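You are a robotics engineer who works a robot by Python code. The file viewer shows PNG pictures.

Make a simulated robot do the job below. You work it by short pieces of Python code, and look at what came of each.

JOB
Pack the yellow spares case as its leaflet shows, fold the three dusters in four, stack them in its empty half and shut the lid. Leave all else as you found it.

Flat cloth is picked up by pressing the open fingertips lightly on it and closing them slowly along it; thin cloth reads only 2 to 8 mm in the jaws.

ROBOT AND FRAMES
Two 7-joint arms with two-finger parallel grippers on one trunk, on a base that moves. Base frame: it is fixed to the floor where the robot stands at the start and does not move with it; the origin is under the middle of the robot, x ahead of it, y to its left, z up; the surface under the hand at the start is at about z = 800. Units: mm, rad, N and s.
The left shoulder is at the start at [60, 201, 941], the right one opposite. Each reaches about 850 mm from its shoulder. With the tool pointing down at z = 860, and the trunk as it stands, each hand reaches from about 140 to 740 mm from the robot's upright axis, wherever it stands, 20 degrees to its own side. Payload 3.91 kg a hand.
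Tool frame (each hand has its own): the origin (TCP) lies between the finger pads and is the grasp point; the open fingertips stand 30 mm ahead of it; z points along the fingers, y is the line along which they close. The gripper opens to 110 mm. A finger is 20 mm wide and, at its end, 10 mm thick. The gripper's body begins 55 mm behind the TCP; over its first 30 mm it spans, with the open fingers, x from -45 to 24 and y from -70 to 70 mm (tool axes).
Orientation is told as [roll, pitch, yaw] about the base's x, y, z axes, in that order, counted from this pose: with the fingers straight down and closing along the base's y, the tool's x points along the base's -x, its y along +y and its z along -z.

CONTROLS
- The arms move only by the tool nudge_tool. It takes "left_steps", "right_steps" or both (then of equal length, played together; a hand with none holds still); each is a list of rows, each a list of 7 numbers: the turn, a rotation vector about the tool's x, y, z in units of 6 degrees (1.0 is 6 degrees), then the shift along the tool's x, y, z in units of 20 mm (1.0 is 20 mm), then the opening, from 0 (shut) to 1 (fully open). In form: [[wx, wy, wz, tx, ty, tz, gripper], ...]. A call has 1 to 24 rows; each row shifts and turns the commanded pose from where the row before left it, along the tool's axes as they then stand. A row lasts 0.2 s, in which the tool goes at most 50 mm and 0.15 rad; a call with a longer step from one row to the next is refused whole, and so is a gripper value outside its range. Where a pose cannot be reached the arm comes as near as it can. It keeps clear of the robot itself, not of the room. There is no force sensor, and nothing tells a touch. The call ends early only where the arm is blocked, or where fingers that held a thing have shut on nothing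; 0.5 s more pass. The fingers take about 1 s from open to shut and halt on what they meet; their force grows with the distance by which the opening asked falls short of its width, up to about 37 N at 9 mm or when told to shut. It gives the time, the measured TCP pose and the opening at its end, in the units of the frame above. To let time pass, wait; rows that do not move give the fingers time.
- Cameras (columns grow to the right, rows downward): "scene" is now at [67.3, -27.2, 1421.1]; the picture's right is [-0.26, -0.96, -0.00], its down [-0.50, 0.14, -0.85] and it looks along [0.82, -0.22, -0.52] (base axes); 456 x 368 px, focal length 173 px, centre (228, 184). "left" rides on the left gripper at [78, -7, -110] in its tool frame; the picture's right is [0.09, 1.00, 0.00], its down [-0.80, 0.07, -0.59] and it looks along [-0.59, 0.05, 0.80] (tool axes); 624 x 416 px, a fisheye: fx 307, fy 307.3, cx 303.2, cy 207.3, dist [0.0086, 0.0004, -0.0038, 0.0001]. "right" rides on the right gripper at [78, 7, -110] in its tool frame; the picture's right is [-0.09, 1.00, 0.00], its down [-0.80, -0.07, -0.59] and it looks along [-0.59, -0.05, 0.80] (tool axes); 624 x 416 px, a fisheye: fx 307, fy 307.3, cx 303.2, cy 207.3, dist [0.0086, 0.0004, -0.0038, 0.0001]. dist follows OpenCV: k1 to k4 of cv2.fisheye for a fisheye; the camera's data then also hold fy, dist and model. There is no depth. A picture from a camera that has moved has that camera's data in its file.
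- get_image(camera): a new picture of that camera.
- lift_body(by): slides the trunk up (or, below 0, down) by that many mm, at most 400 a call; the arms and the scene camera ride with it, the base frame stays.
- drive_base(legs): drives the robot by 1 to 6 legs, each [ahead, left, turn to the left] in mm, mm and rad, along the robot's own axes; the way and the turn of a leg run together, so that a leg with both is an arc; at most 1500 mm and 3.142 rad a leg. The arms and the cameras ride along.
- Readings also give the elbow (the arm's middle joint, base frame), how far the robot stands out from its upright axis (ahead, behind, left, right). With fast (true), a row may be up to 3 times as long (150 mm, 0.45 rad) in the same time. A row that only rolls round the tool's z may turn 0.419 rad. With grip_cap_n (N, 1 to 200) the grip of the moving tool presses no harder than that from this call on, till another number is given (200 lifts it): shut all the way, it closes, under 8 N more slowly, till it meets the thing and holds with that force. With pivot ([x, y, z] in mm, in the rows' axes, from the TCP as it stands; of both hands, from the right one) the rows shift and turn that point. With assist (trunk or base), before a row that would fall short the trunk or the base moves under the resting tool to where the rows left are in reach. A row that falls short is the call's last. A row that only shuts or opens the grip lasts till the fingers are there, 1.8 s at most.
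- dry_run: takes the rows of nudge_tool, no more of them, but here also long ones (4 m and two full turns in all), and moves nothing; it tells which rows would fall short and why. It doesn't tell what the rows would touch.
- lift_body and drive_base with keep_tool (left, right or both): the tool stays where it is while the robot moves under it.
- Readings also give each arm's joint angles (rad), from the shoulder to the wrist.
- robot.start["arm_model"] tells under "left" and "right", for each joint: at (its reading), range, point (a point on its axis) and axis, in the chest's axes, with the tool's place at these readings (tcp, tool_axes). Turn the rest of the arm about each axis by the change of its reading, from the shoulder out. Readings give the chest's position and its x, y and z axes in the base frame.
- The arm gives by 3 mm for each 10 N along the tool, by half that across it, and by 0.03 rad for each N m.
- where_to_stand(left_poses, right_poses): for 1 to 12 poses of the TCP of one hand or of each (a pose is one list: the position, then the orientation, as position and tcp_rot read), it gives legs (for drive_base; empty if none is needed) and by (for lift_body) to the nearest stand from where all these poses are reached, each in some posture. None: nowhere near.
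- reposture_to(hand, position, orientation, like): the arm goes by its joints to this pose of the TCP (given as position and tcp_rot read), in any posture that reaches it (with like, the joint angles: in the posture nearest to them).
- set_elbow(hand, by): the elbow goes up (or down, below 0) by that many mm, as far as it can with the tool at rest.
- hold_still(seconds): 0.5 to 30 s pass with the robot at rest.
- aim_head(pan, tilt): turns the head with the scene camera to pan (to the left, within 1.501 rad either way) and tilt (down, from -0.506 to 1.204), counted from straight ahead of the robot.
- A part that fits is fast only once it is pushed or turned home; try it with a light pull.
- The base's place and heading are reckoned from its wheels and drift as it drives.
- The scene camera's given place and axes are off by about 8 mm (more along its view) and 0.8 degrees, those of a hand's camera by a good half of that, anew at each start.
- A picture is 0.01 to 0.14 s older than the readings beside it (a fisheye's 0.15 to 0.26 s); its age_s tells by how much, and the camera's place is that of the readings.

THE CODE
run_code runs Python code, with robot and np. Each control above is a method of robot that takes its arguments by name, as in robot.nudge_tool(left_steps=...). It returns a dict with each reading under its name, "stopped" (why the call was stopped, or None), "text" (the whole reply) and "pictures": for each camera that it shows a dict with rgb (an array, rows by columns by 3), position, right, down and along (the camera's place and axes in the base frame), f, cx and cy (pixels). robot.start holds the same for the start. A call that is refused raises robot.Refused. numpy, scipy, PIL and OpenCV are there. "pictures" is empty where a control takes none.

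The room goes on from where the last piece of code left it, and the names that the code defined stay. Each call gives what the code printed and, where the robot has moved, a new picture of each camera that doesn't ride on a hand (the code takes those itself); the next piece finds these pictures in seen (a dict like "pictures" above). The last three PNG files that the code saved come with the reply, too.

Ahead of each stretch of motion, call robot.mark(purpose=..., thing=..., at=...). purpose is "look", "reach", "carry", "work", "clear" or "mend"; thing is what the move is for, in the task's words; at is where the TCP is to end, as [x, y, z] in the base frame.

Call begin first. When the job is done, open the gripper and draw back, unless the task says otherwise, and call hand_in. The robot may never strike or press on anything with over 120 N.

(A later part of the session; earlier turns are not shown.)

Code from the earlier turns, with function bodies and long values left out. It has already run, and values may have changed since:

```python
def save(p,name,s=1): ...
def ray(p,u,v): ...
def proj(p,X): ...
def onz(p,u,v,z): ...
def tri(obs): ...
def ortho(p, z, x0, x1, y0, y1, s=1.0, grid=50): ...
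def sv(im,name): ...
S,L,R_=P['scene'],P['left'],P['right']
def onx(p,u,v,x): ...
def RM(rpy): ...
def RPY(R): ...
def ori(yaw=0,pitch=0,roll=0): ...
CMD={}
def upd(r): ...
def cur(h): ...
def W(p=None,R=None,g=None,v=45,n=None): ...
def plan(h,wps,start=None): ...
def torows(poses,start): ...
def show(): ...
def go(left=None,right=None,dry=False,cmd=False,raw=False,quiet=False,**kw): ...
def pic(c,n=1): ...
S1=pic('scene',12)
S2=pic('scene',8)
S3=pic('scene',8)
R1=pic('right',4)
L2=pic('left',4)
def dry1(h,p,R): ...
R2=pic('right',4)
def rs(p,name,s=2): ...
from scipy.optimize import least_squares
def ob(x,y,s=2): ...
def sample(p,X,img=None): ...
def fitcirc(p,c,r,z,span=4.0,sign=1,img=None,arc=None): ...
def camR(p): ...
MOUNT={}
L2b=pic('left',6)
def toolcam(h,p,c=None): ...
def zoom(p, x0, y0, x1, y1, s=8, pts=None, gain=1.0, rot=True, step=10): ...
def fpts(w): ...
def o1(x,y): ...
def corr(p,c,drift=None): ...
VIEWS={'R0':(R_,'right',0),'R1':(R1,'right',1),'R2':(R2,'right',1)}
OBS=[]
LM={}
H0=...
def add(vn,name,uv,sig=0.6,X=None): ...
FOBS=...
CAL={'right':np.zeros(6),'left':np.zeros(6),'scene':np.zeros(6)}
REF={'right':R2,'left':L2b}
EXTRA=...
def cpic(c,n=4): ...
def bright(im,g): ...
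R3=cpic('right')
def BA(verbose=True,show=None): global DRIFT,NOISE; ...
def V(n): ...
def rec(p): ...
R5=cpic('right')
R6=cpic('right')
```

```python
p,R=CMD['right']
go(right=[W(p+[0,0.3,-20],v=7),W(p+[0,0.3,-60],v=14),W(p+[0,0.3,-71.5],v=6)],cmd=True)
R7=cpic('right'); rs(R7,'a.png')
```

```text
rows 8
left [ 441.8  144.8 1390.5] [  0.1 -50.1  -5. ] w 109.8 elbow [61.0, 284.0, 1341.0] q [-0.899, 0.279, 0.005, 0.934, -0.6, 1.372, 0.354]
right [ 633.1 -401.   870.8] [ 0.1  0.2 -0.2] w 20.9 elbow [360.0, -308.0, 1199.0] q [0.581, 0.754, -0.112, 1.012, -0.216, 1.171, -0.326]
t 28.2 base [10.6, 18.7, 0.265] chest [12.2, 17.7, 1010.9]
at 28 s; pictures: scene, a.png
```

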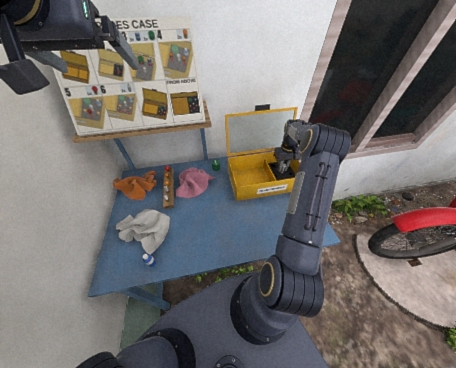

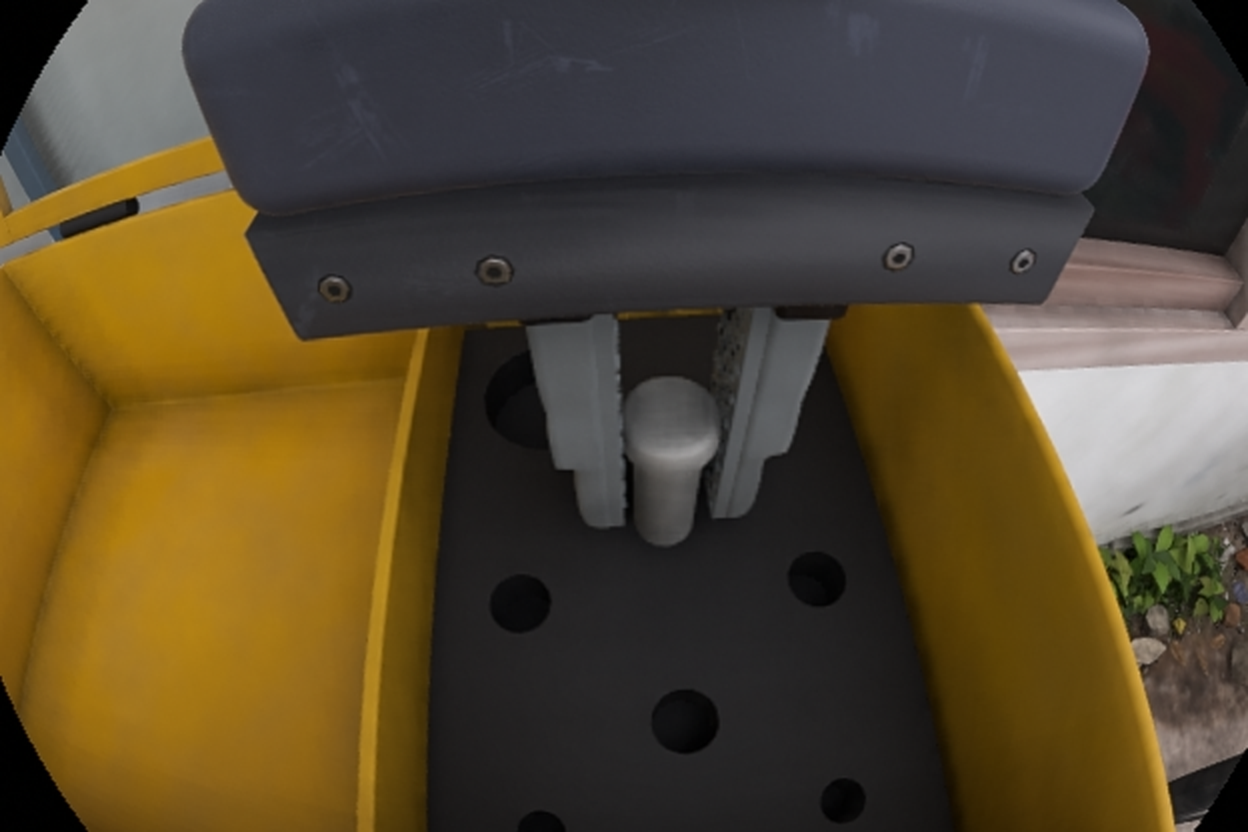

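```python
robot.mark(purpose='clear',thing='foam insert',at=[625,-395,965])
go(right=[W(g=0.36),W([633,-401,905],v=20),W([625,-395,965],g=0.42,v=35)],cmd=True,grip_cap_n=200)
R8=cpic('right'); rs(R8,'a.png')
# finger profile on the plane x=+10 of the tool
q=toolcam('right',R1,CAL['right'])
def onplane(p,u,v,n,d):
    o,r=ray(p,u,v); n=np.array(n,float); return o+r*(d-o@n)/(r@n)
for x,y in [(437,251),(447,250.5),(453,247),(466,226),(470,221),(478,219),(494,194),(517,159)]:
    print(onplane(q,*o1(x,y),[1,0,0],9.6)-[0,-55.2,0])
sv(zoom(S3,215,95,315,205,10,rot=False),'b.png')
```

```text
rows 5
left [ 441.9  144.3 1390.4] [  0.1 -50.1  -5. ] w 109.8 elbow [62.0, 284.0, 1341.0] q [-0.899, 0.281, 0.005, 0.934, -0.6, 1.372, 0.354]
right [ 625.8 -395.5  965.7] [ 0.1  0.3 -0.2] w 46.0 elbow [335.0, -297.0, 1234.0] q [0.522, 0.63, -0.115, 0.944, -0.222, 1.377, -0.323]
t 30.2 base [10.6, 18.7, 0.265] chest [12.1, 17.5, 1010.8]
[ 9.6 -0.  30.1]
[ 9.6 -6.4 30.9]
[ 9.6 -8.8 27.6]
[ 9.6 -8.1  7.3]
[ 9.6 -8.6  3.1]
[  9.6 -12.7   2. ]
[  9.6 -12.6 -16.7]
[  9.6 -13.6 -38. ]
at 30 s; pictures: scene, a.png, b.png
```

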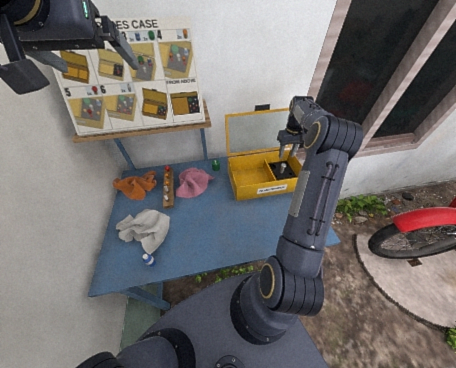

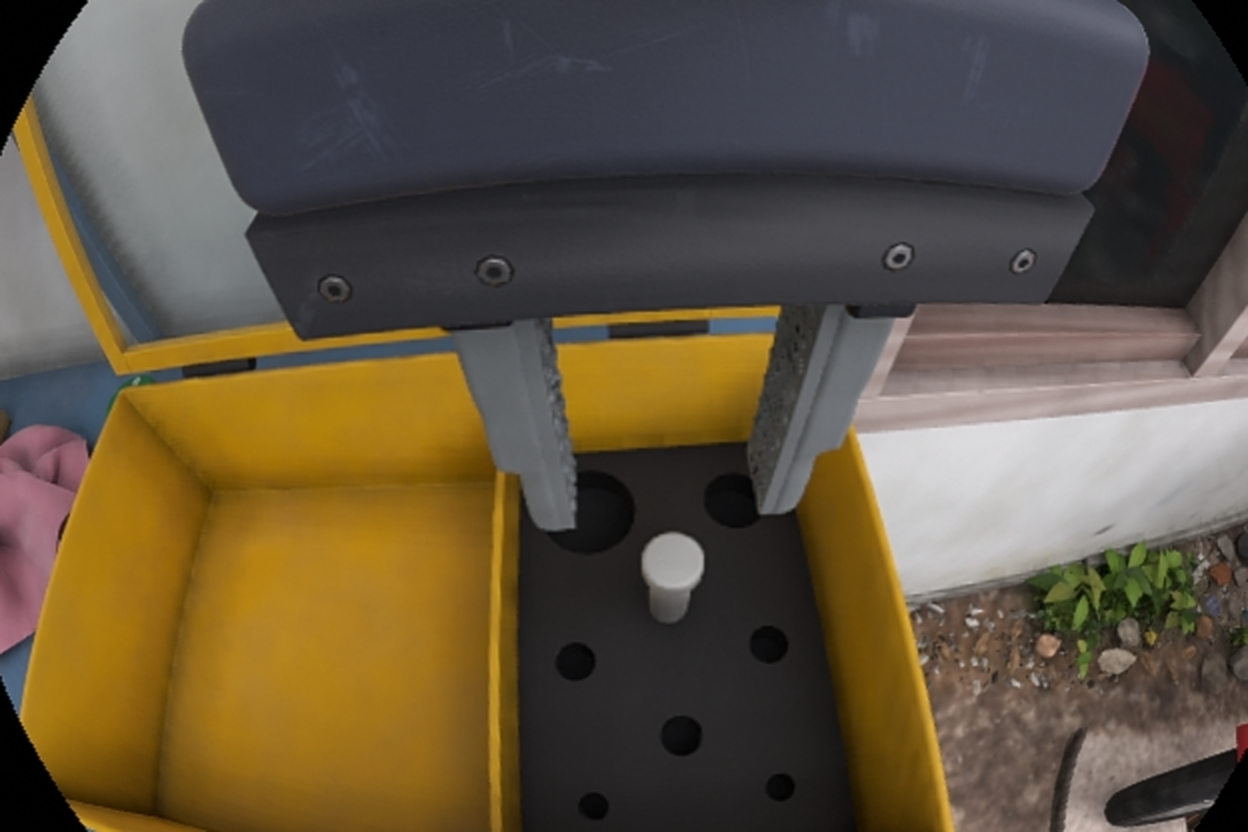

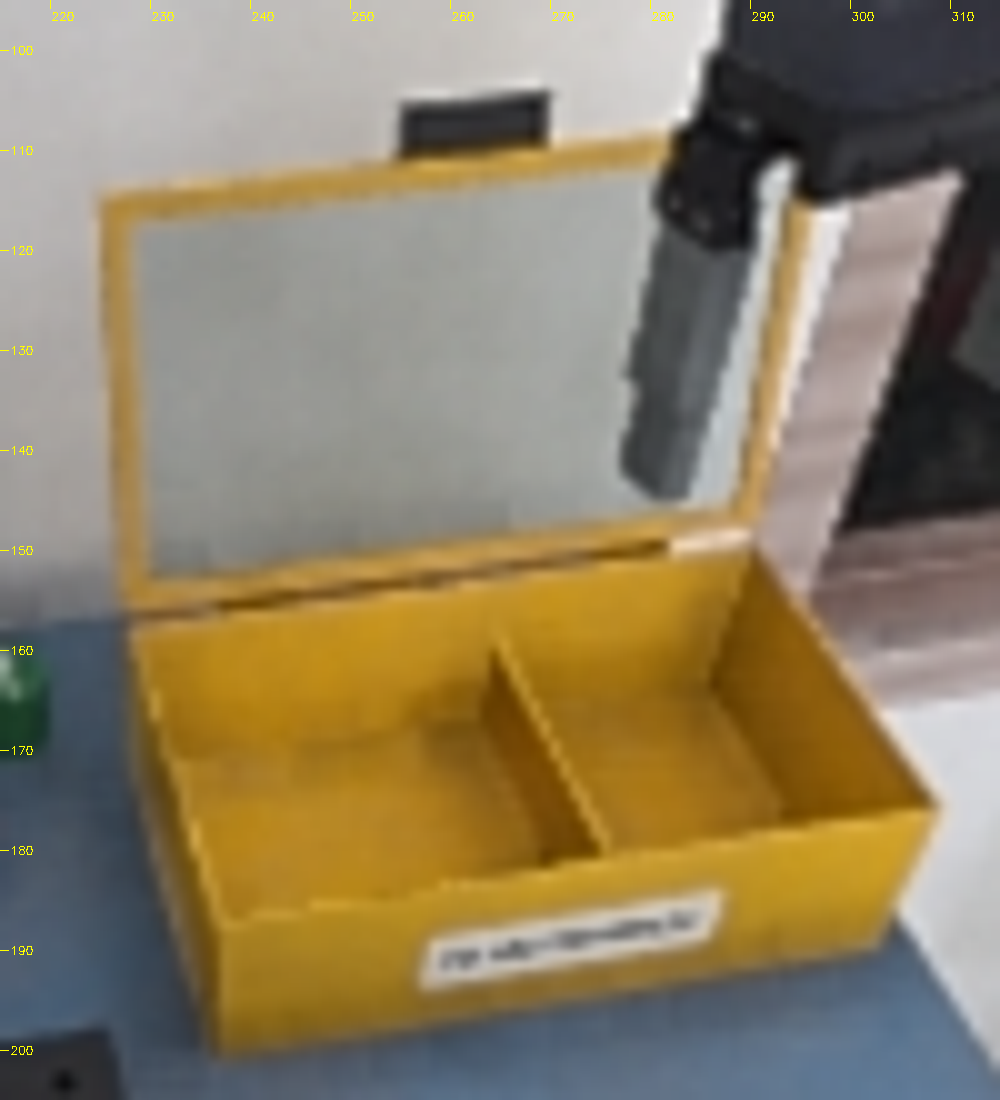

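```python
ZF=825.5
FOAM={k:LM['h_'+k][:2].copy() for k in H0}
def fitholes(p,guess,keys,z=ZF):
    out={}
    for k in keys:
        c1,r1,e=fitcirc(p,guess[k],H0[k][1],z,span=3); out[k]=c1; print(k,c1,round(r1,2),round(e,2))
    return out
def rigid(A,B):
    A=np.array(A);B=np.array(B);a=A.mean(0);b=B.mean(0)
    Hh=(A-a).T@(B-b); th=np.arctan2(Hh[0,1]-Hh[1,0],Hh[0,0]+Hh[1,1]); Q=np.array([[np.cos(th),-np.sin(th)],[np.sin(th),np.cos(th)]])
    sc=np.sqrt(((B-b)**2).sum()/((A-a)**2).sum())
    return (lambda X:(np.array(X)-a)@Q.T+b),np.rad2deg(th),sc
g={k:np.array([633+(FOAM[k][1]-22.0),-401-(FOAM[k][0]-470)]) for k in H0}
o8=fitholes(R8,g,['aN','aF','red','pN','pF']); T,th,sc=rigid([FOAM[k] for k in o8],[o8[k] for k in o8]); print(th,sc)
HOLE={k:T(FOAM[k]) for k in H0}; print(HOLE)
o7=fitholes(R7,g,['aN','aF','red','pF']); T7,th,sc=rigid([FOAM[k] for k in o7],[o7[k] for k in o7]); print(th,sc,{k:T7(FOAM[k]) for k in H0})
sv(zoom(S3,80,150,240,305,8,rot=False),'a.png')
sv(zoom(S2,90,0,365,215,5,rot=False),'b.png')
sv(zoom(R1,10,150,250,350,6),'c.png')
```

```text
aN [ 609.5 -359.9] 8.14 0.12
aF [ 609.2 -439.9] 8.2 0.09
red [ 575.5 -399.7] 8.17 0.13
pN [ 549.8 -363.9] 5.53 0.3
pF [ 549.3 -435.7] 5.69 0.09
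-89.64186631012089 0.9939982836038326
{'big': array([ 679.9, -368.1]), 'med': array([ 679.7, -436.3]), 'aN': array([ 609.7, -359.8]), 'aF': array([ 609.4, -440.1]), 'red': array([ 575.5, -399.8]), 'pN': array([ 549.4, -363.5]), 'pF': array([ 549.3, -435.8])}
aN [ 610. -360.] 8.24 0.07
aF [ 609.7 -440.1] 8.19 0.06
red [ 575.9 -400. ] 8.23 0.07
pF [ 549.8 -435.9] 5.74 0.05
-89.5900009093791 0.9967376251079398 {'big': array([ 680.3, -368.1]), 'med': array([ 680.1, -436.3]), 'aN': array([ 610.1, -359.9]), 'aF': array([ 609.8, -440.2]), 'red': array([ 575.9, -399.9]), 'pN': array([ 549.8, -363.7]), 'pF': array([ 549.7, -435.9])}
at 30 s; pictures: a.png, b.png, c.png
```

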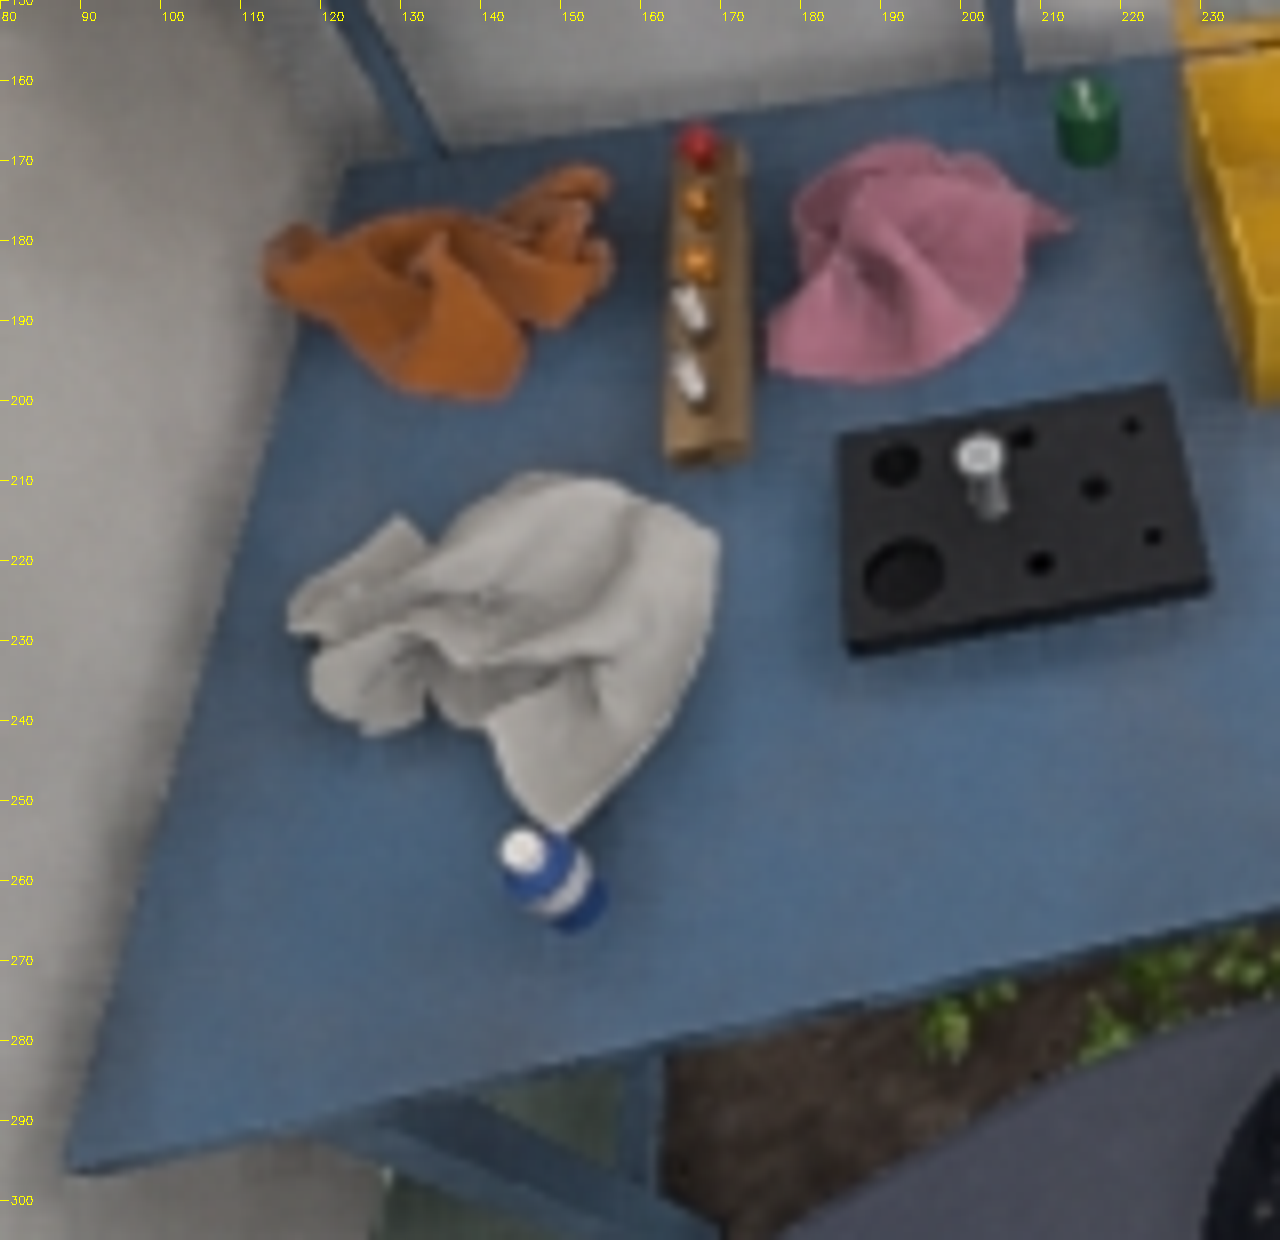

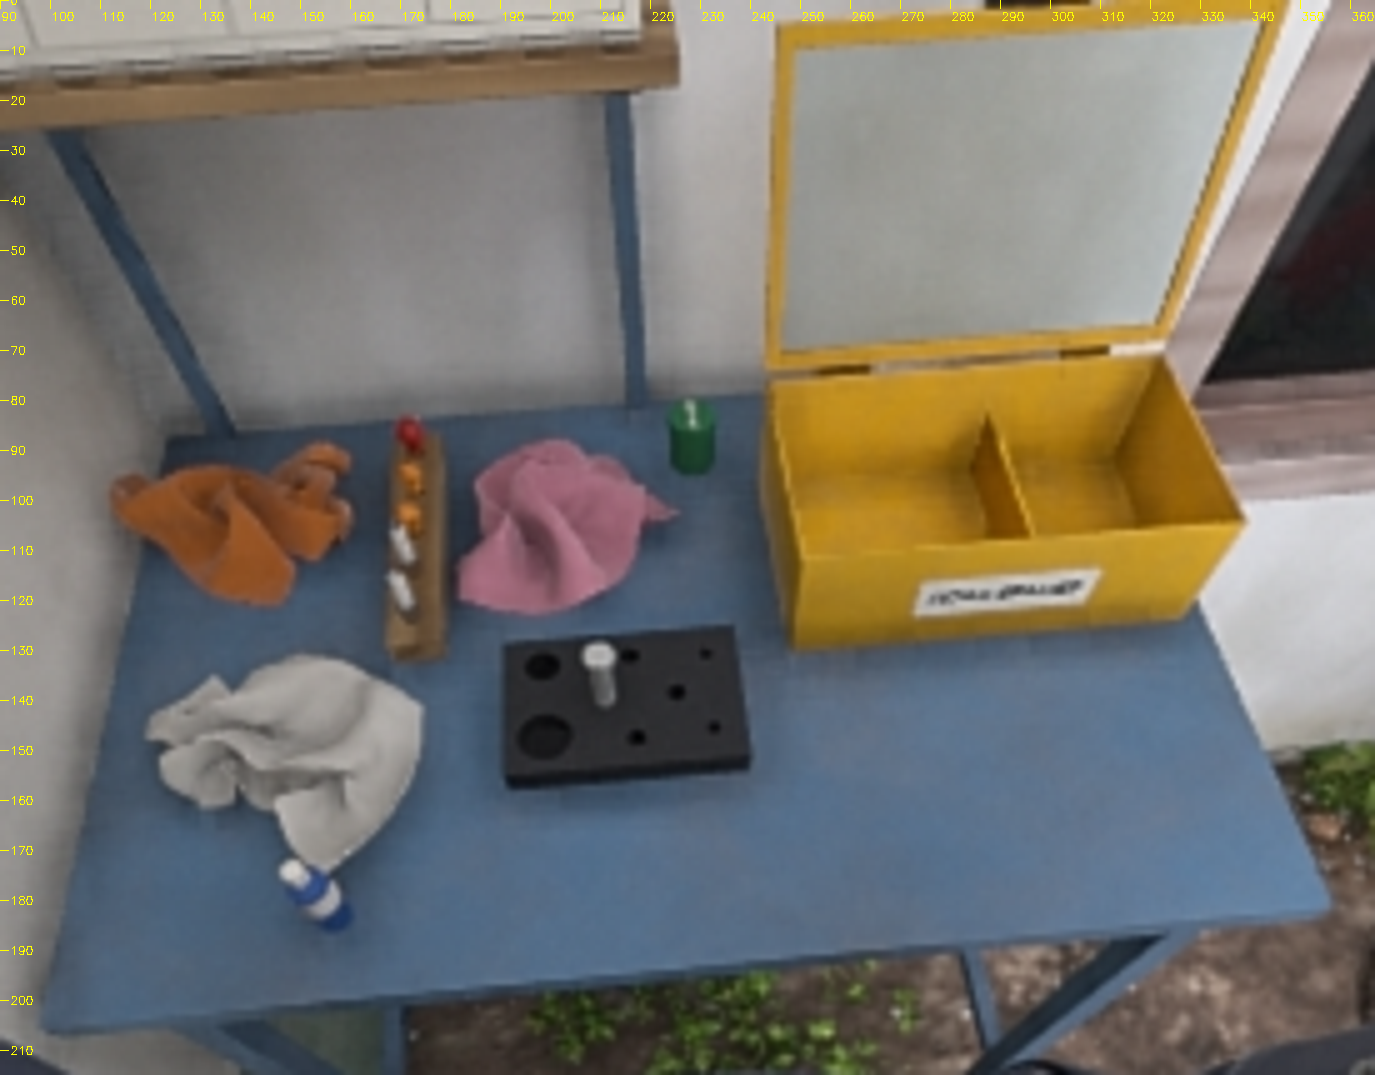

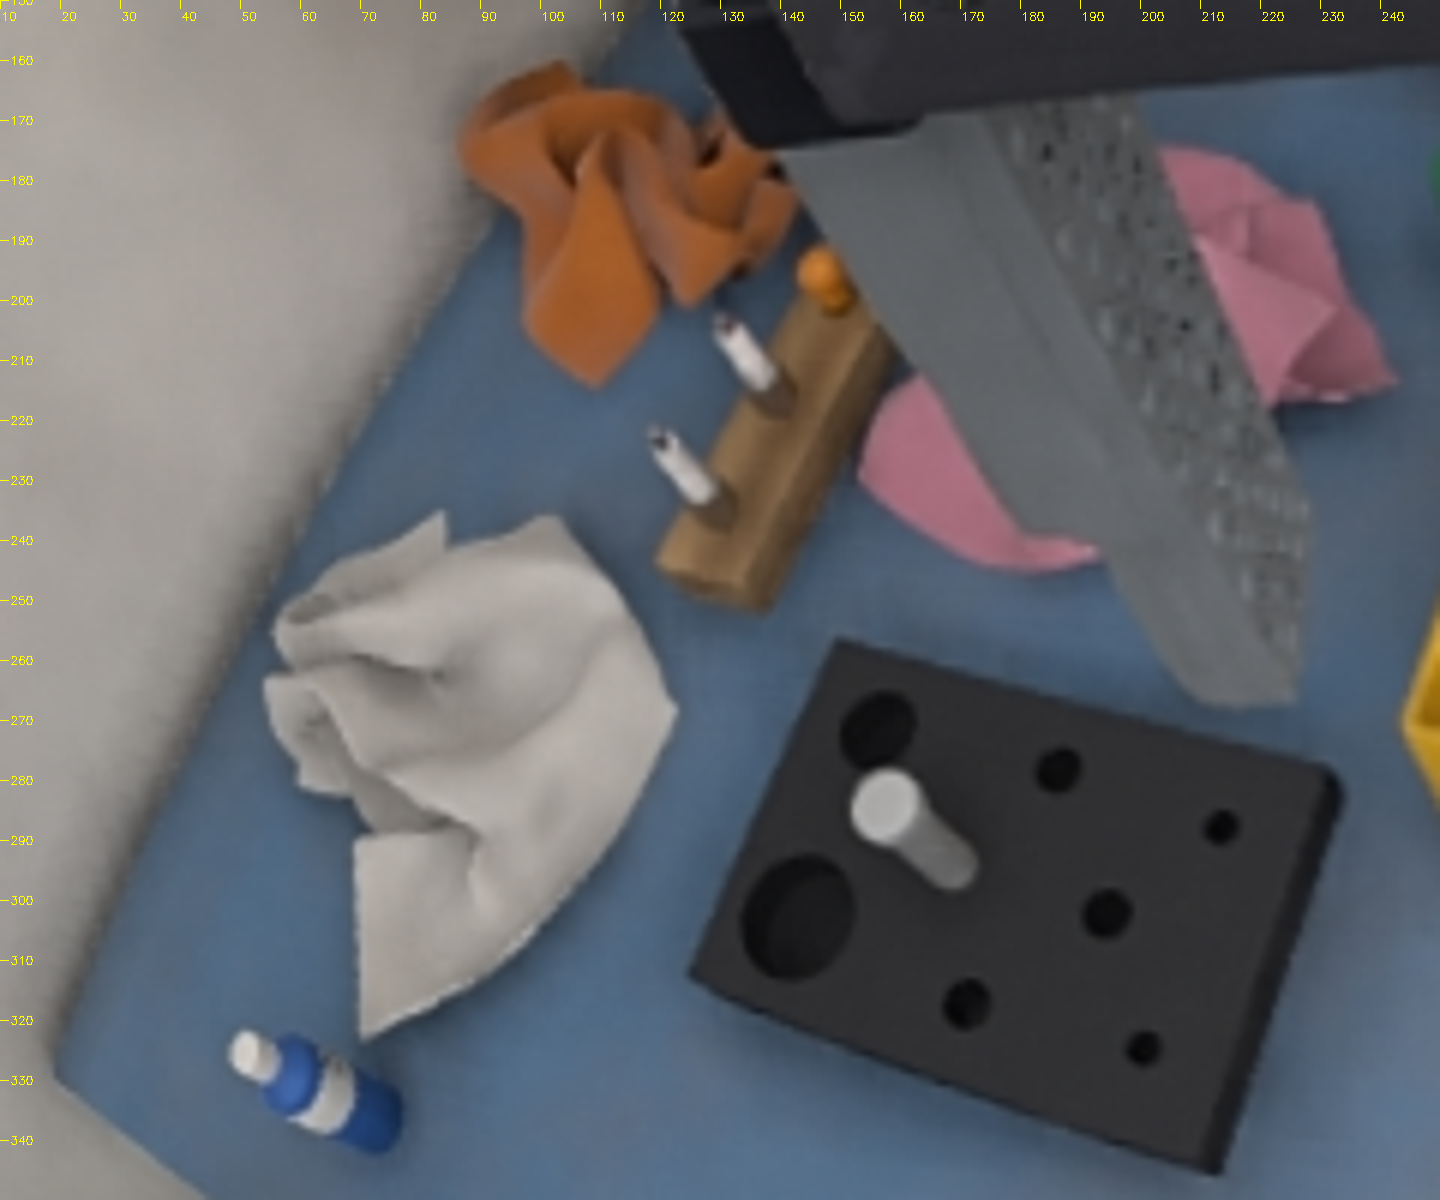

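```python
HOLE={k:(T(FOAM[k])+T7(FOAM[k]))/2 for k in H0}
VIEWS.update({'S3':(S3,'scene',1),'S2':(S2,'scene',0),'S1':(S1,'scene',0),'L0':(L,'left',0),'R8':(R8['raw'],'right',1),'L2':(L2,'left',1)})
def so(x0,y0,s,x,y): return (x0+x/s-.5,y0+y/s-.5)
def ro(x0,y0,s,x,y): return o1(x0+x/s,y0+y/s)
for n,(x,y) in dict(h_big=(904,574),h_med=(896,465),h_aN=(1040,563),h_red=(1094,488),h_pN=(1153,537),h_pF=(1131,426),knob=(980,454),redb=(699,145),amb2=(699,202),amb1=(698,262),pinktip=(1074,226),tNL=(67,1170),tFL=(347,172),bot=(521,850),greyA=(721,543),greyB=(399,514),greentop=(1086,96)).items(): add('S3',n,so(80,150,8,x,y),0.4)
for n,(x,y) in dict(cFLt=(224,922),cFRt=(942,803),cFLb=(220,1058),cFRb=(880,948),lidL=(101,200),cBLt=(132,626),cBRt=(752,546),tabL=(400,103),tabR=(550,92)).items(): add('S3',n,so(215,95,10,x,y),0.4)
for n,(x,y) in dict(h_big=(545,737),h_med=(542,666),h_aN=(637,737),h_red=(677,692),h_pN=(714,727),h_pF=(706,653),knob=(599,654),redb=(410,433),amb2=(411,477),amb1=(410,518),pinktip=(680,513),tNL=(42,1030),tFL=(167,438),tNR=(1331,907),bot=(291,869),greyA=(424,707),greyB=(216,675),greentop=(692,413),cFLt=(803,558),cFRt=(1246,520),cFLb=(795,649),cFRb=(1182,617),lidL=(778,28),cBLt=(769,381),cBRt=(1163,356)).items(): add('S2',n,so(90,0,5,x,y),0.4)
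for n,(x,y) in dict(h_big=(573,701),h_med=(573,613),h_aN=(676,685),h_red=(715,624),h_pN=(759,660),h_pF=(744,576),knob=(632,600),redb=(454,391),amb2=(450,431),pinktip=(713,432),tFL=(207,417),bot=(229,964),greyA=(437,680),greentop=(716,351),cFLt=(827,476),cFRt=(1202,401),cFLb=(830,560),cFRb=(1184,478),lidL=(756,115),lidR=(1098,75),cBLt=(779,326),cBRt=(1090,275),tabL=(895,69),tabR=(968,63)).items(): add('S1',n,so(60,140,5,x,y),0.5)
for n,(x,y) in dict(tNL=(53,1075),bot=(243,1051),greyA=(679,712),greyB=(443,511),amb1=(820,270),plug1=(658,436),plug2=(724,322)).items(): add('R1',n,ro(10,150,6,x,y),0.7)
add('R1','cBLt',ro(235,150,6,254,165))
add('R8','cBLt',ob(121,390),0.7)
for n,(x,y) in dict(h_big=(723,134),h_med=(708,221),h_aN=(627,112),h_aF=(615,216),h_red=(574,161),h_pN=(542,110),h_pF=(535,204),knob=(656,185),cFLt=(414,251),cFRt=(65,259),cFLb=(446,209),tNL=(1127,37),bot=(988,27),greyA=(827,217),pinktip=(538,390),amb1=(794,412),amb2=(782,456),lidR=(43,630)).items(): add('L0',n,(x/2-.5,y/2-.5),0.7)
for n,(x,y) in dict(lidL=(903,730),lidR=(1142,691),tabL=(1016,694),tabR=(1066,686)).items(): add('L2',n,ob(x,y),0.8)
for n in('lidL','lidR','tabL','tabR'): LM[n]=np.array([770,{'lidL':-134,'lidR':-469,'tabL':-270,'tabR':-330}[n],1090.])
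add('S3','plug1',so(80,150,8,683,352),1); add('S3','plug2',so(80,150,8,683,283),1)
EXTRA.append(lambda Lm:[(Lm['tNR'][2]-Lm['tNL'][2])/1,(Lm['tFL'][2]-Lm['tNL'][2])/1,(Lm['cFLb'][2]-Lm['tNL'][2])/1,(Lm['cBLt'][2]-Lm['cFLt'][2])/.7,(Lm['cBRt'][2]-Lm['cFLt'][2])/.7,(Lm['lidL'][2]-Lm['lidR'][2])/1,(Lm['tabL'][2]-Lm['tabR'][2])/1])
BA()
q=toolcam('left',L2b,CAL['left'])
a=zoom(L2b,130,160,240,290,6,proj(q,fpts(109.8))); b=zoom(L2b,400,160,510,290,6,proj(q,fpts(109.8)))
sv(np.hstack([a,b]),'a.png')
```

```text
right [ 5.  -2.3  1.9] [-0.15, 0.42, -0.34]
left [-0.7  1.3 -3.9] [-0.0, -0.14, -0.35]
scene [ 2.1  4.2 -2.3] [-0.19, -0.6, 0.21]
{0: [-0.5213, -0.4647, -0.0033]} [30.   9.5  0.2] rms 0.5072936405832755
big res [(('L0', 'tNL'), -3.7)]
h_big [438.6  69.7 820.3]
h_aN [430.1  -0.4 820.3]
h_aF [510.3  -1.2 820.3]
h_red [469.9 -34.8 820.3]
h_pN [433.4 -60.7 820.3]
h_pF [505.7 -61.2 820.3]
h_med [506.8  69.1 820.3]
cFLt [ 519.6 -134.6  896.5]
cFRt [ 519.3 -468.4  896.3]
cFRb [ 517.3 -469.5  797.9]
cFLb [ 519.4 -136.2  797.8]
labT [ 518.4 -371.9  862.2]
labB [ 515.7 -371.5  831. ]
pinktip [687.5 -57.1 799.9]
greentop [756.5 -76.5 843.9]
redb [768.  177.2 840.7]
amb2 [717.3 176.4 837.2]
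knob [470.4  21.4 869.7]
tNR [ 246.5 -489.   796.9]
amb1 [666.5 175.3 836.7]
tNL [250.2 430.4 797.2]
tFL [846.2 428.1 797.3]
bot [314.  230.9 871. ]
greyA [496.3 171.6 796.3]
greyB [545.3 343.7 800.8]
lidL [ 771.1 -136.1 1093.1]
cBLt [ 716.  -136.2  896.7]
cBRt [ 709.8 -465.8  896.5]
tabL [ 778.4 -270.1 1117.6]
tabR [ 775.3 -339.3 1117.6]
lidR [ 771.4 -477.6 1093.4]
plug1 [567.1 171.3 873.9]
plug2 [617.7 172.8 872.2]
at 30 s; pictures: a.png
```

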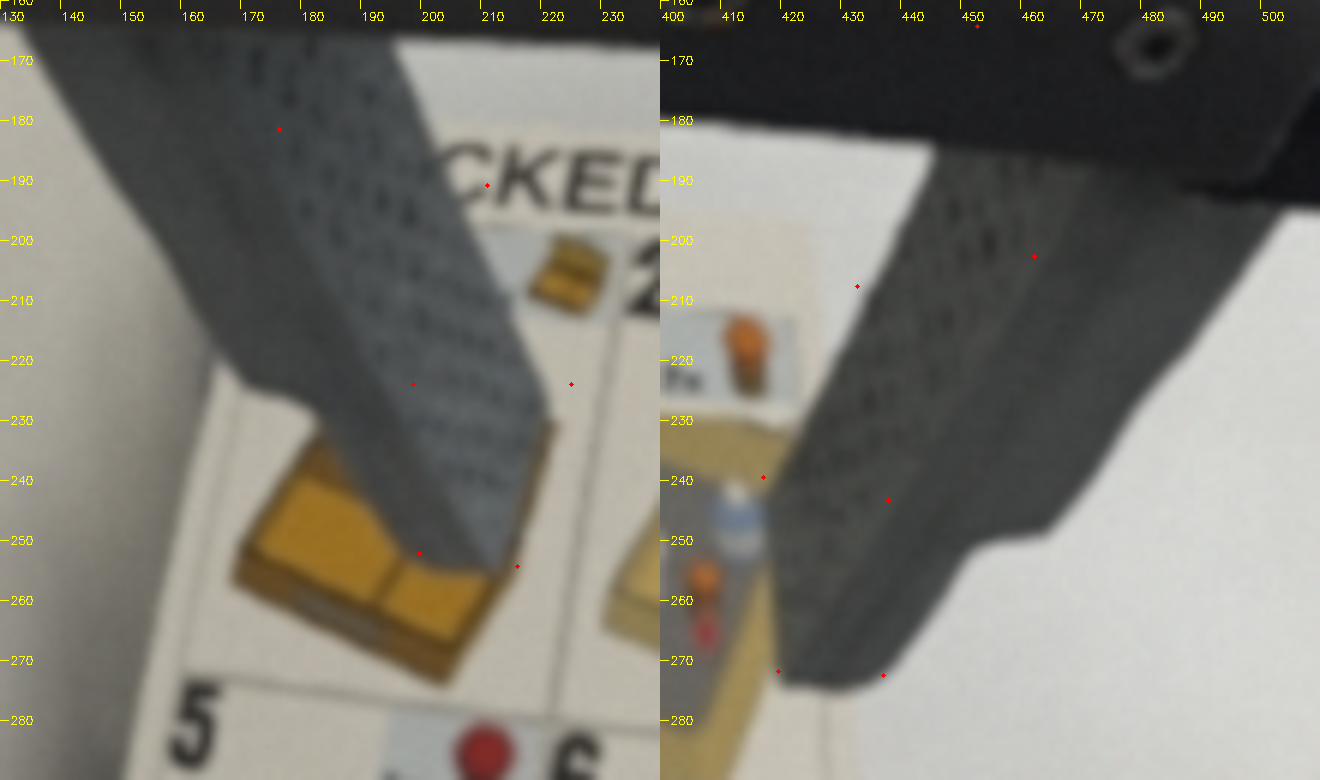

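```python
FOBS['left']=[(109.8,1,1,o1(213.5,255.5)),(109.8,1,-1,o1(222,227.5)),(109.8,-1,1,o1(420,274)),(109.8,-1,-1,o1(417.5,243))]
OBS=[o for o in OBS if (o[0],o[1])!=('L0','tNL')]
BA(False,['bot','tNL','greentop'])
Rb=ori(55,-10); pb=np.array([314,231,871.])
robot.mark(purpose='reach',thing='blue bottle',at=[314,231,868])
go(right=[W([590,-350,985],ori(5,-2)),W([360,130,975],ori(50,-10),g=0.5,v=50),W(pb-Rb[:,2]*70,Rb,v=40)])
R9=cpic('right'); rs(R9,'a.png'); sv(zoom(R9,280,200,400,340,8),'b.png')
```

```text
right [ 5.2 -2.3  1.6] [-0.17, 0.36, -0.34]
left [-1.4  3.1 -2.1] [0.17, -0.16, -0.29]
scene [ 1.6  4.3 -1.4] [-0.15, -0.53, 0.19]
{0: [-0.8852, -0.057, -0.0038]} [30.   9.5  0.3] rms 0.47569729686495593
big res []
bot [314.6 230.7 870.6]
tNL [249.4 427.5 798.4]
greentop [756.2 -77.  844.4]
rows 16
left [ 441.4  146.3 1390.4] [  0.  -50.2  -5. ] w 109.8 elbow [62.0, 284.0, 1341.0] q [-0.899, 0.283, 0.005, 0.93, -0.6, 1.374, 0.353]
right [308.7 223.8 937.8] [ -0.3 -10.1  54.9] w 54.7 elbow [279.0, -76.0, 1296.0] q [-0.661, 0.719, 0.344, 1.768, -0.623, 0.906, 0.661]
t 34.2 base [10.6, 18.7, 0.265] chest [11.5, 18.8, 1010.3]
at 34 s; pictures: scene, a.png, b.png
```

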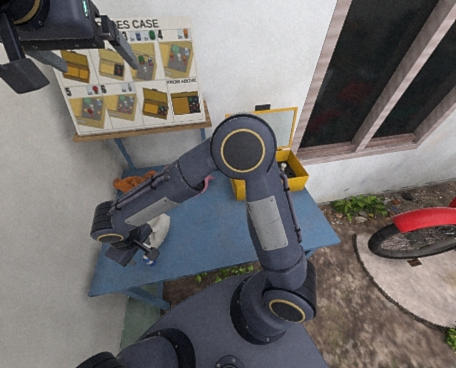

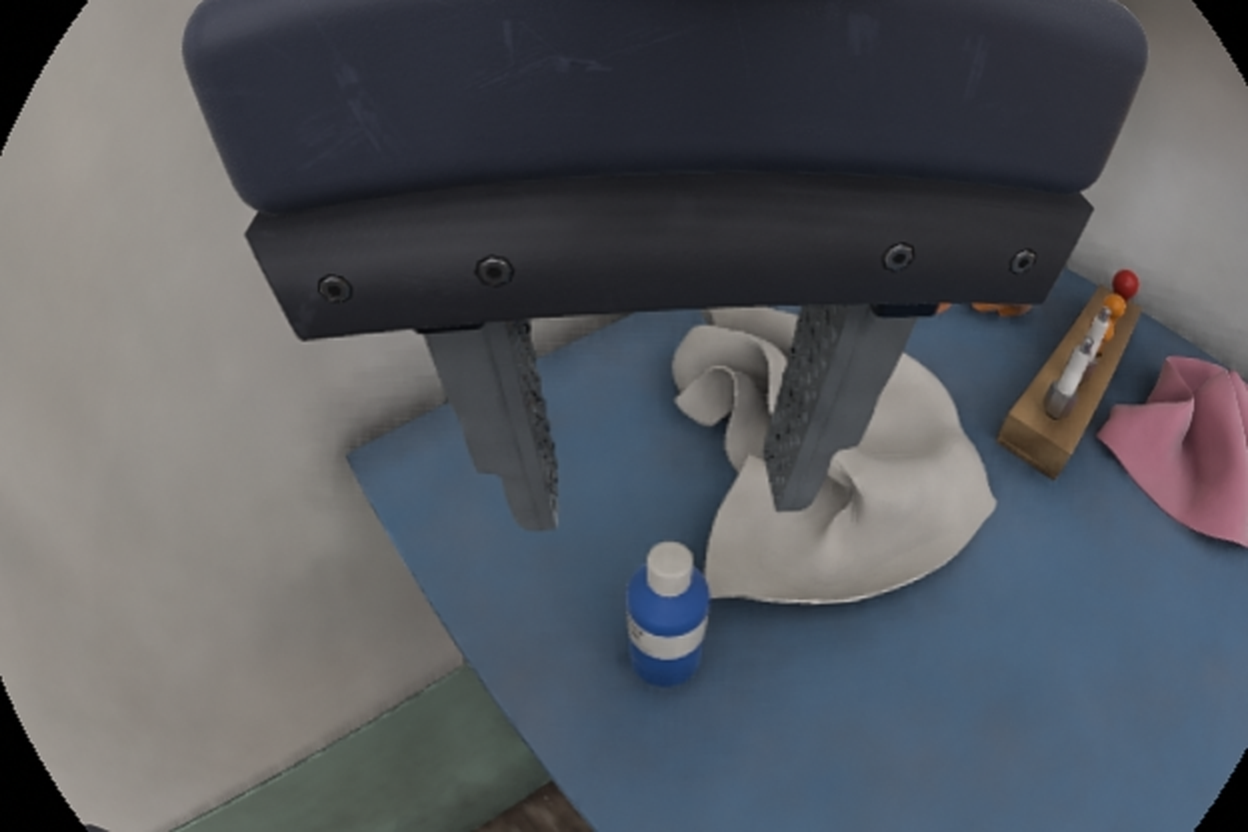

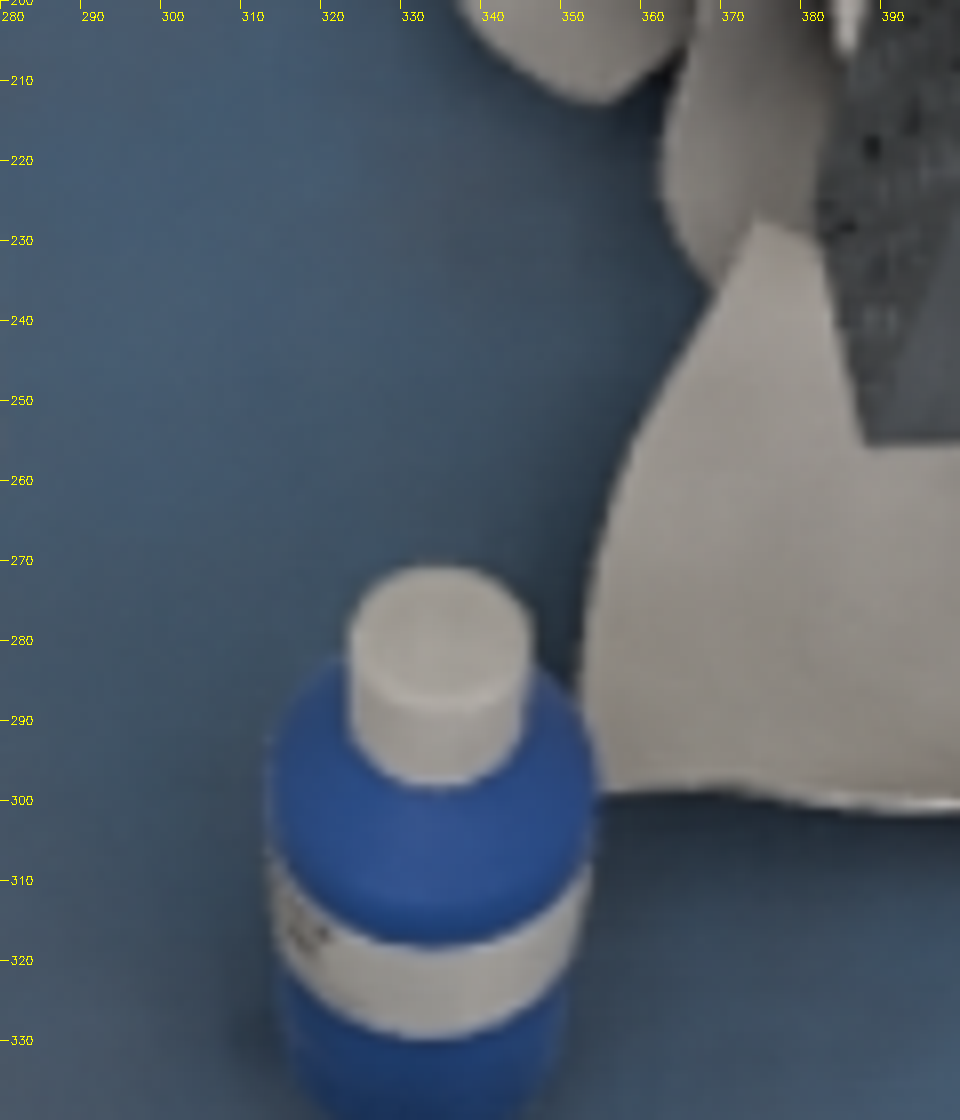

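```python
VIEWS['R9']=(R9['raw'],'right',1)
add('R9','bot',ro(280,200,8,441,636),0.5)
for n,(x,y) in dict(tNL=(347,457),greyA=(997,502),redb=(1125,283),plug1=(1088,342),plug2=(1104,311)).items(): add('R9',n,ob(x,y),1.0)
BA(False,['bot','tNL','redb','amb1','amb2','plug1','plug2','greyA'])
q=V('R9'); b=LM['bot']
def linedist(p,uv,c):
    # nearest approach of a pixel's ray to the upright axis through c: signed distance, height
    o,d=ray(p,*uv); h=d[:2]/np.linalg.norm(d[:2]); t=((np.array(c[:2])-o[:2])@h)/np.linalg.norm(d[:2])
    X=o+d*t; return float(h[0]*(X[1]-c[1])-h[1]*(X[0]-c[0])),float(X[2])
for x,y in [(268,790),(600,790),(348,650),(533,650),(285,1020),(568,1020)]: print(np.round(linedist(q,ro(280,200,8,x,y),b),1))
X=onz(q,*ob(667,686),798); print(X,np.linalg.norm(X[:2]-b[:2]))
def nearz(p,uv,c,r):
    o,d=ray(p,*uv); hd=np.linalg.norm(d[:2]); t=(np.linalg.norm(np.array(c[:2])-o[:2])-r)/hd; return (o+d*t)[2]
print('cap bottom',nearz(q,ro(280,200,8,437,787),b,7),'label top',nearz(q,ro(280,200,8,435,950),b,14),'shoulder',nearz(q,ro(280,200,8,435,905),b,14))
# pocket depth from R2 (big pocket's far floor edge)
q2=V('R2'); sv(zoom(R2,255,235,385,295,10,gain=4),'a.png')
```

```text
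right [ 5.3 -2.2  1.1] [-0.15, 0.31, -0.27]
left [-1.3  3.  -2.5] [0.12, -0.21, -0.28]
scene [ 1.4  4.4 -0.9] [-0.1, -0.49, 0.24]
{0: [-0.6411, -0.0039, -0.004]} [29.9  9.5  0.4] rms 0.4867490414366493
big res []
bot [315.3 229.7 871.6]
tNL [250.9 426.8 798.7]
redb [768.9 175.9 841. ]
amb1 [666.3 173.4 838.1]
amb2 [716.9 174.3 838.8]
plug1 [568.8 172.8 872.2]
plug2 [619.7 174.5 871.2]
greyA [496.9 170.2 798.8]
[ 14.  849.4]
[-14.  851.7]
[  7.1 869.7]
[ -7.2 870.7]
[ 13.8 802.2]
[-14.5 805.5]
[307.2 219.5 798. ] 12.9644683330276
cap bottom 860.1804605093548 label top 844.9144276275106 shoulder 853.1814085812625
at 34 s; pictures: a.png
```

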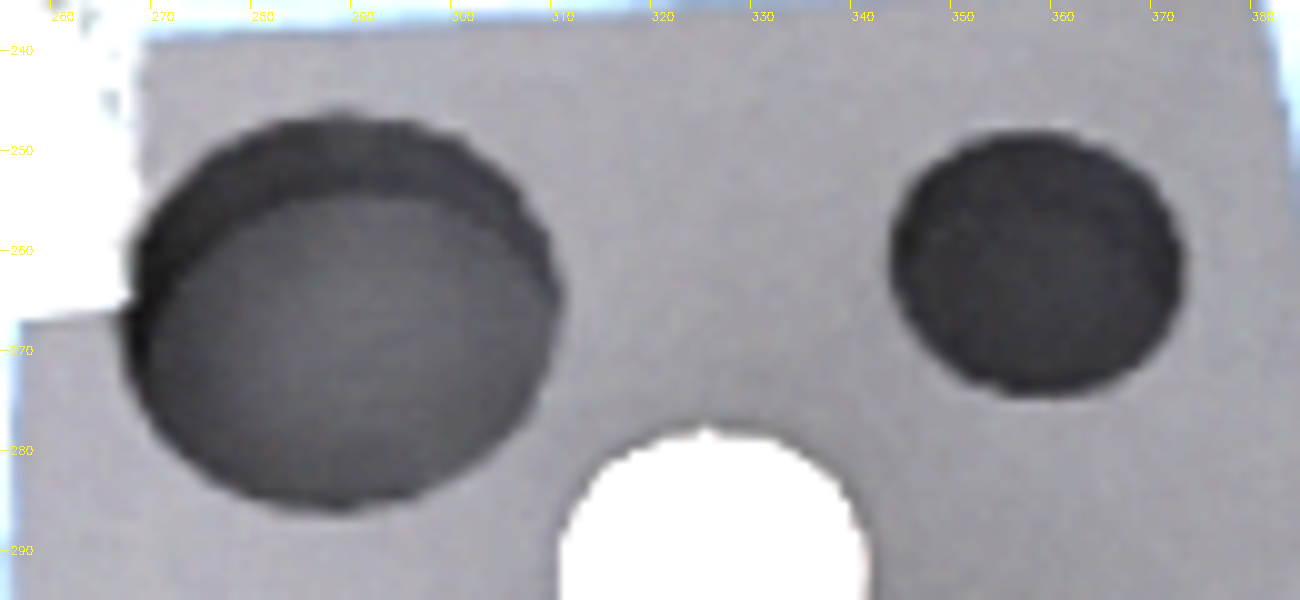

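```python
ZT=798.7
pg=np.array([315.3,229.7,843.5])-Rb[:,2]*20
go(right=[W(pg-Rb[:,2]*25,Rb,g=0.42,v=30),W(pg,v=13)],quiet=True)
go(right=[W(g=0)],cmd=True,grip_cap_n=20)
R10=cpic('right'); sv(zoom(R10,250,140,420,340,5),'a.png')
```

```text
rows 1
left [ 441.5  146.3 1390.3] [  0.  -50.2  -4.9] w 109.8 elbow [62.0, 284.0, 1341.0] q [-0.899, 0.283, 0.005, 0.93, -0.6, 1.374, 0.353]
right [313.4 226.2 863.5] [ 0.  -9.8 54.9] w 26.6 elbow [294.0, -37.0, 1273.0] q [-0.674, 0.86, 0.25, 1.815, -0.719, 0.714, 0.735]
t 37.0 base [10.6, 18.7, 0.265] chest [11.5, 18.9, 1010.3]
at 37 s; pictures: scene, a.png
```

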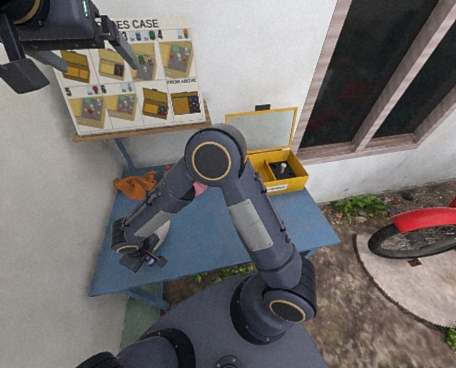

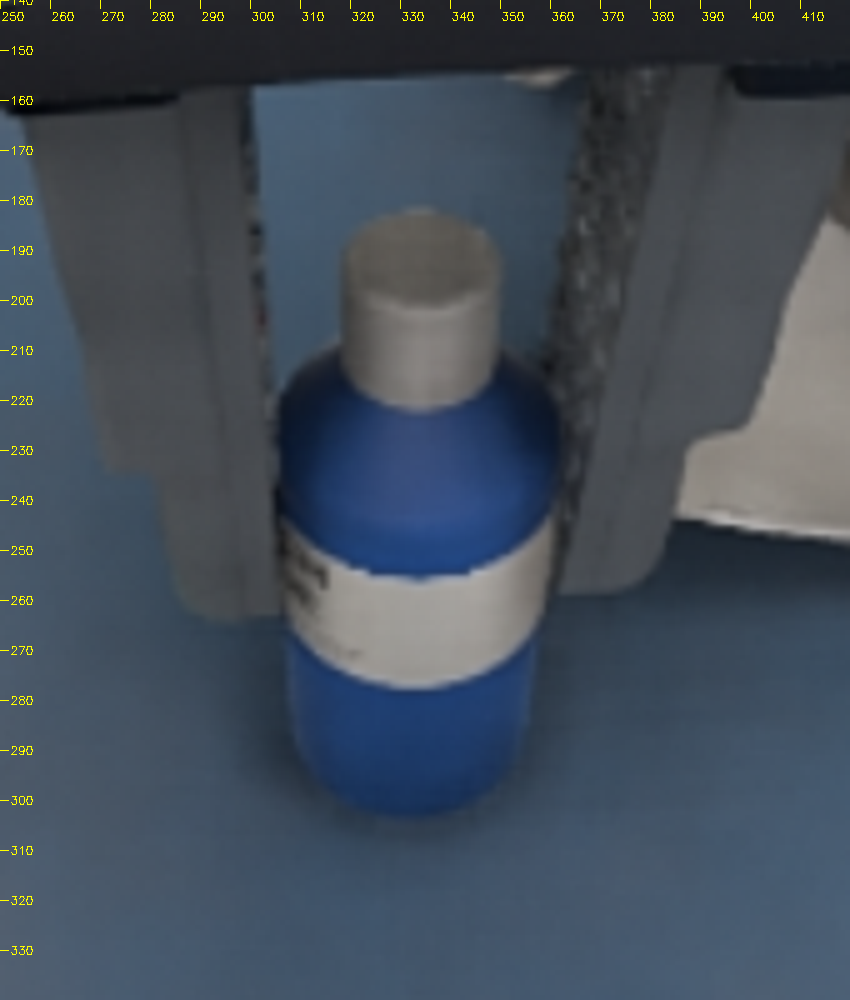

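```python
def tcp_of(p,h='right'):
    # the tool's pose that belongs to a picture
    r=p['raw']; t,Rm=MOUNT[h]; R=camR(r)@Rm.T; U,_,Vt=np.linalg.svd(R); R=U@Vt
    return np.array(r['position'])-R@t,R
pt,Rt=tcp_of(R10); print(pt,np.rad2deg(RPY(Rt)))
top=onz(R10,*ro(250,140,5,421,259),871.6); nb=onz(R10,*ro(250,140,5,412,818),ZT)
h=nb[:2]-R10['position'][:2]; h/=np.linalg.norm(h)
print(top,nb[:2]+h*13,[np.round(linedist(R10,ro(250,140,5,x,y),top),1) for x,y in [(279,430),(564,430),(290,700),(535,700)]])
base=np.array([*((top[:2]+nb[:2]+h*13)/2),ZT]); off=Rt.T@(base-pt); print(off)
Rp=ori(0,-10)
def at(hole,z,R,off): return np.array([*hole,z])-R@off
robot.mark(purpose='carry',thing='blue bottle',at=at(HOLE['med'],807.5,Rp,off).tolist())
go(right=[W(pg+[0,0,25],v=25),W([335,170,950],ori(48,-10)),W([570,-340,985],ori(3,-10),v=50),W(at(HOLE['med'],912,Rp,off)+[-12,8,0],Rp),W(at(HOLE['med'],880,Rp,off),v=20),W(at(HOLE['med'],836,Rp,off),v=16)],cmd=True)
R11=cpic('right'); rs(R11,'a.png'); sv(zoom(R11,280,220,400,340,9,gain=2.5),'b.png')
```

```text
[313.6 227.1 864.3] [ 0.  -9.8 54.9]
[315.8 229.9 871.6] [315.9 229.2] [array([ 13.2, 851.6]), array([-13.8, 852.6]), array([ 14.3, 805.6]), array([-14.5, 806.9])]
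[ 7.9 -0.4 65.2]
rows 23
left [ 441.9  144.3 1390.4] [  0.1 -50.1  -5. ] w 109.8 elbow [61.0, 284.0, 1341.0] q [-0.899, 0.279, 0.005, 0.934, -0.6, 1.372, 0.354]
right [ 675.5 -437.6  900.7] [ 0.2 -9.9 -0.1] w 26.6 elbow [364.0, -315.0, 1188.0] q [0.616, 0.787, -0.145, 0.834, -0.087, 1.141, -0.445]
t 42.8 base [10.6, 18.7, 0.265] chest [12.3, 17.3, 1010.9]
at 43 s; pictures: scene, a.png, b.png
```

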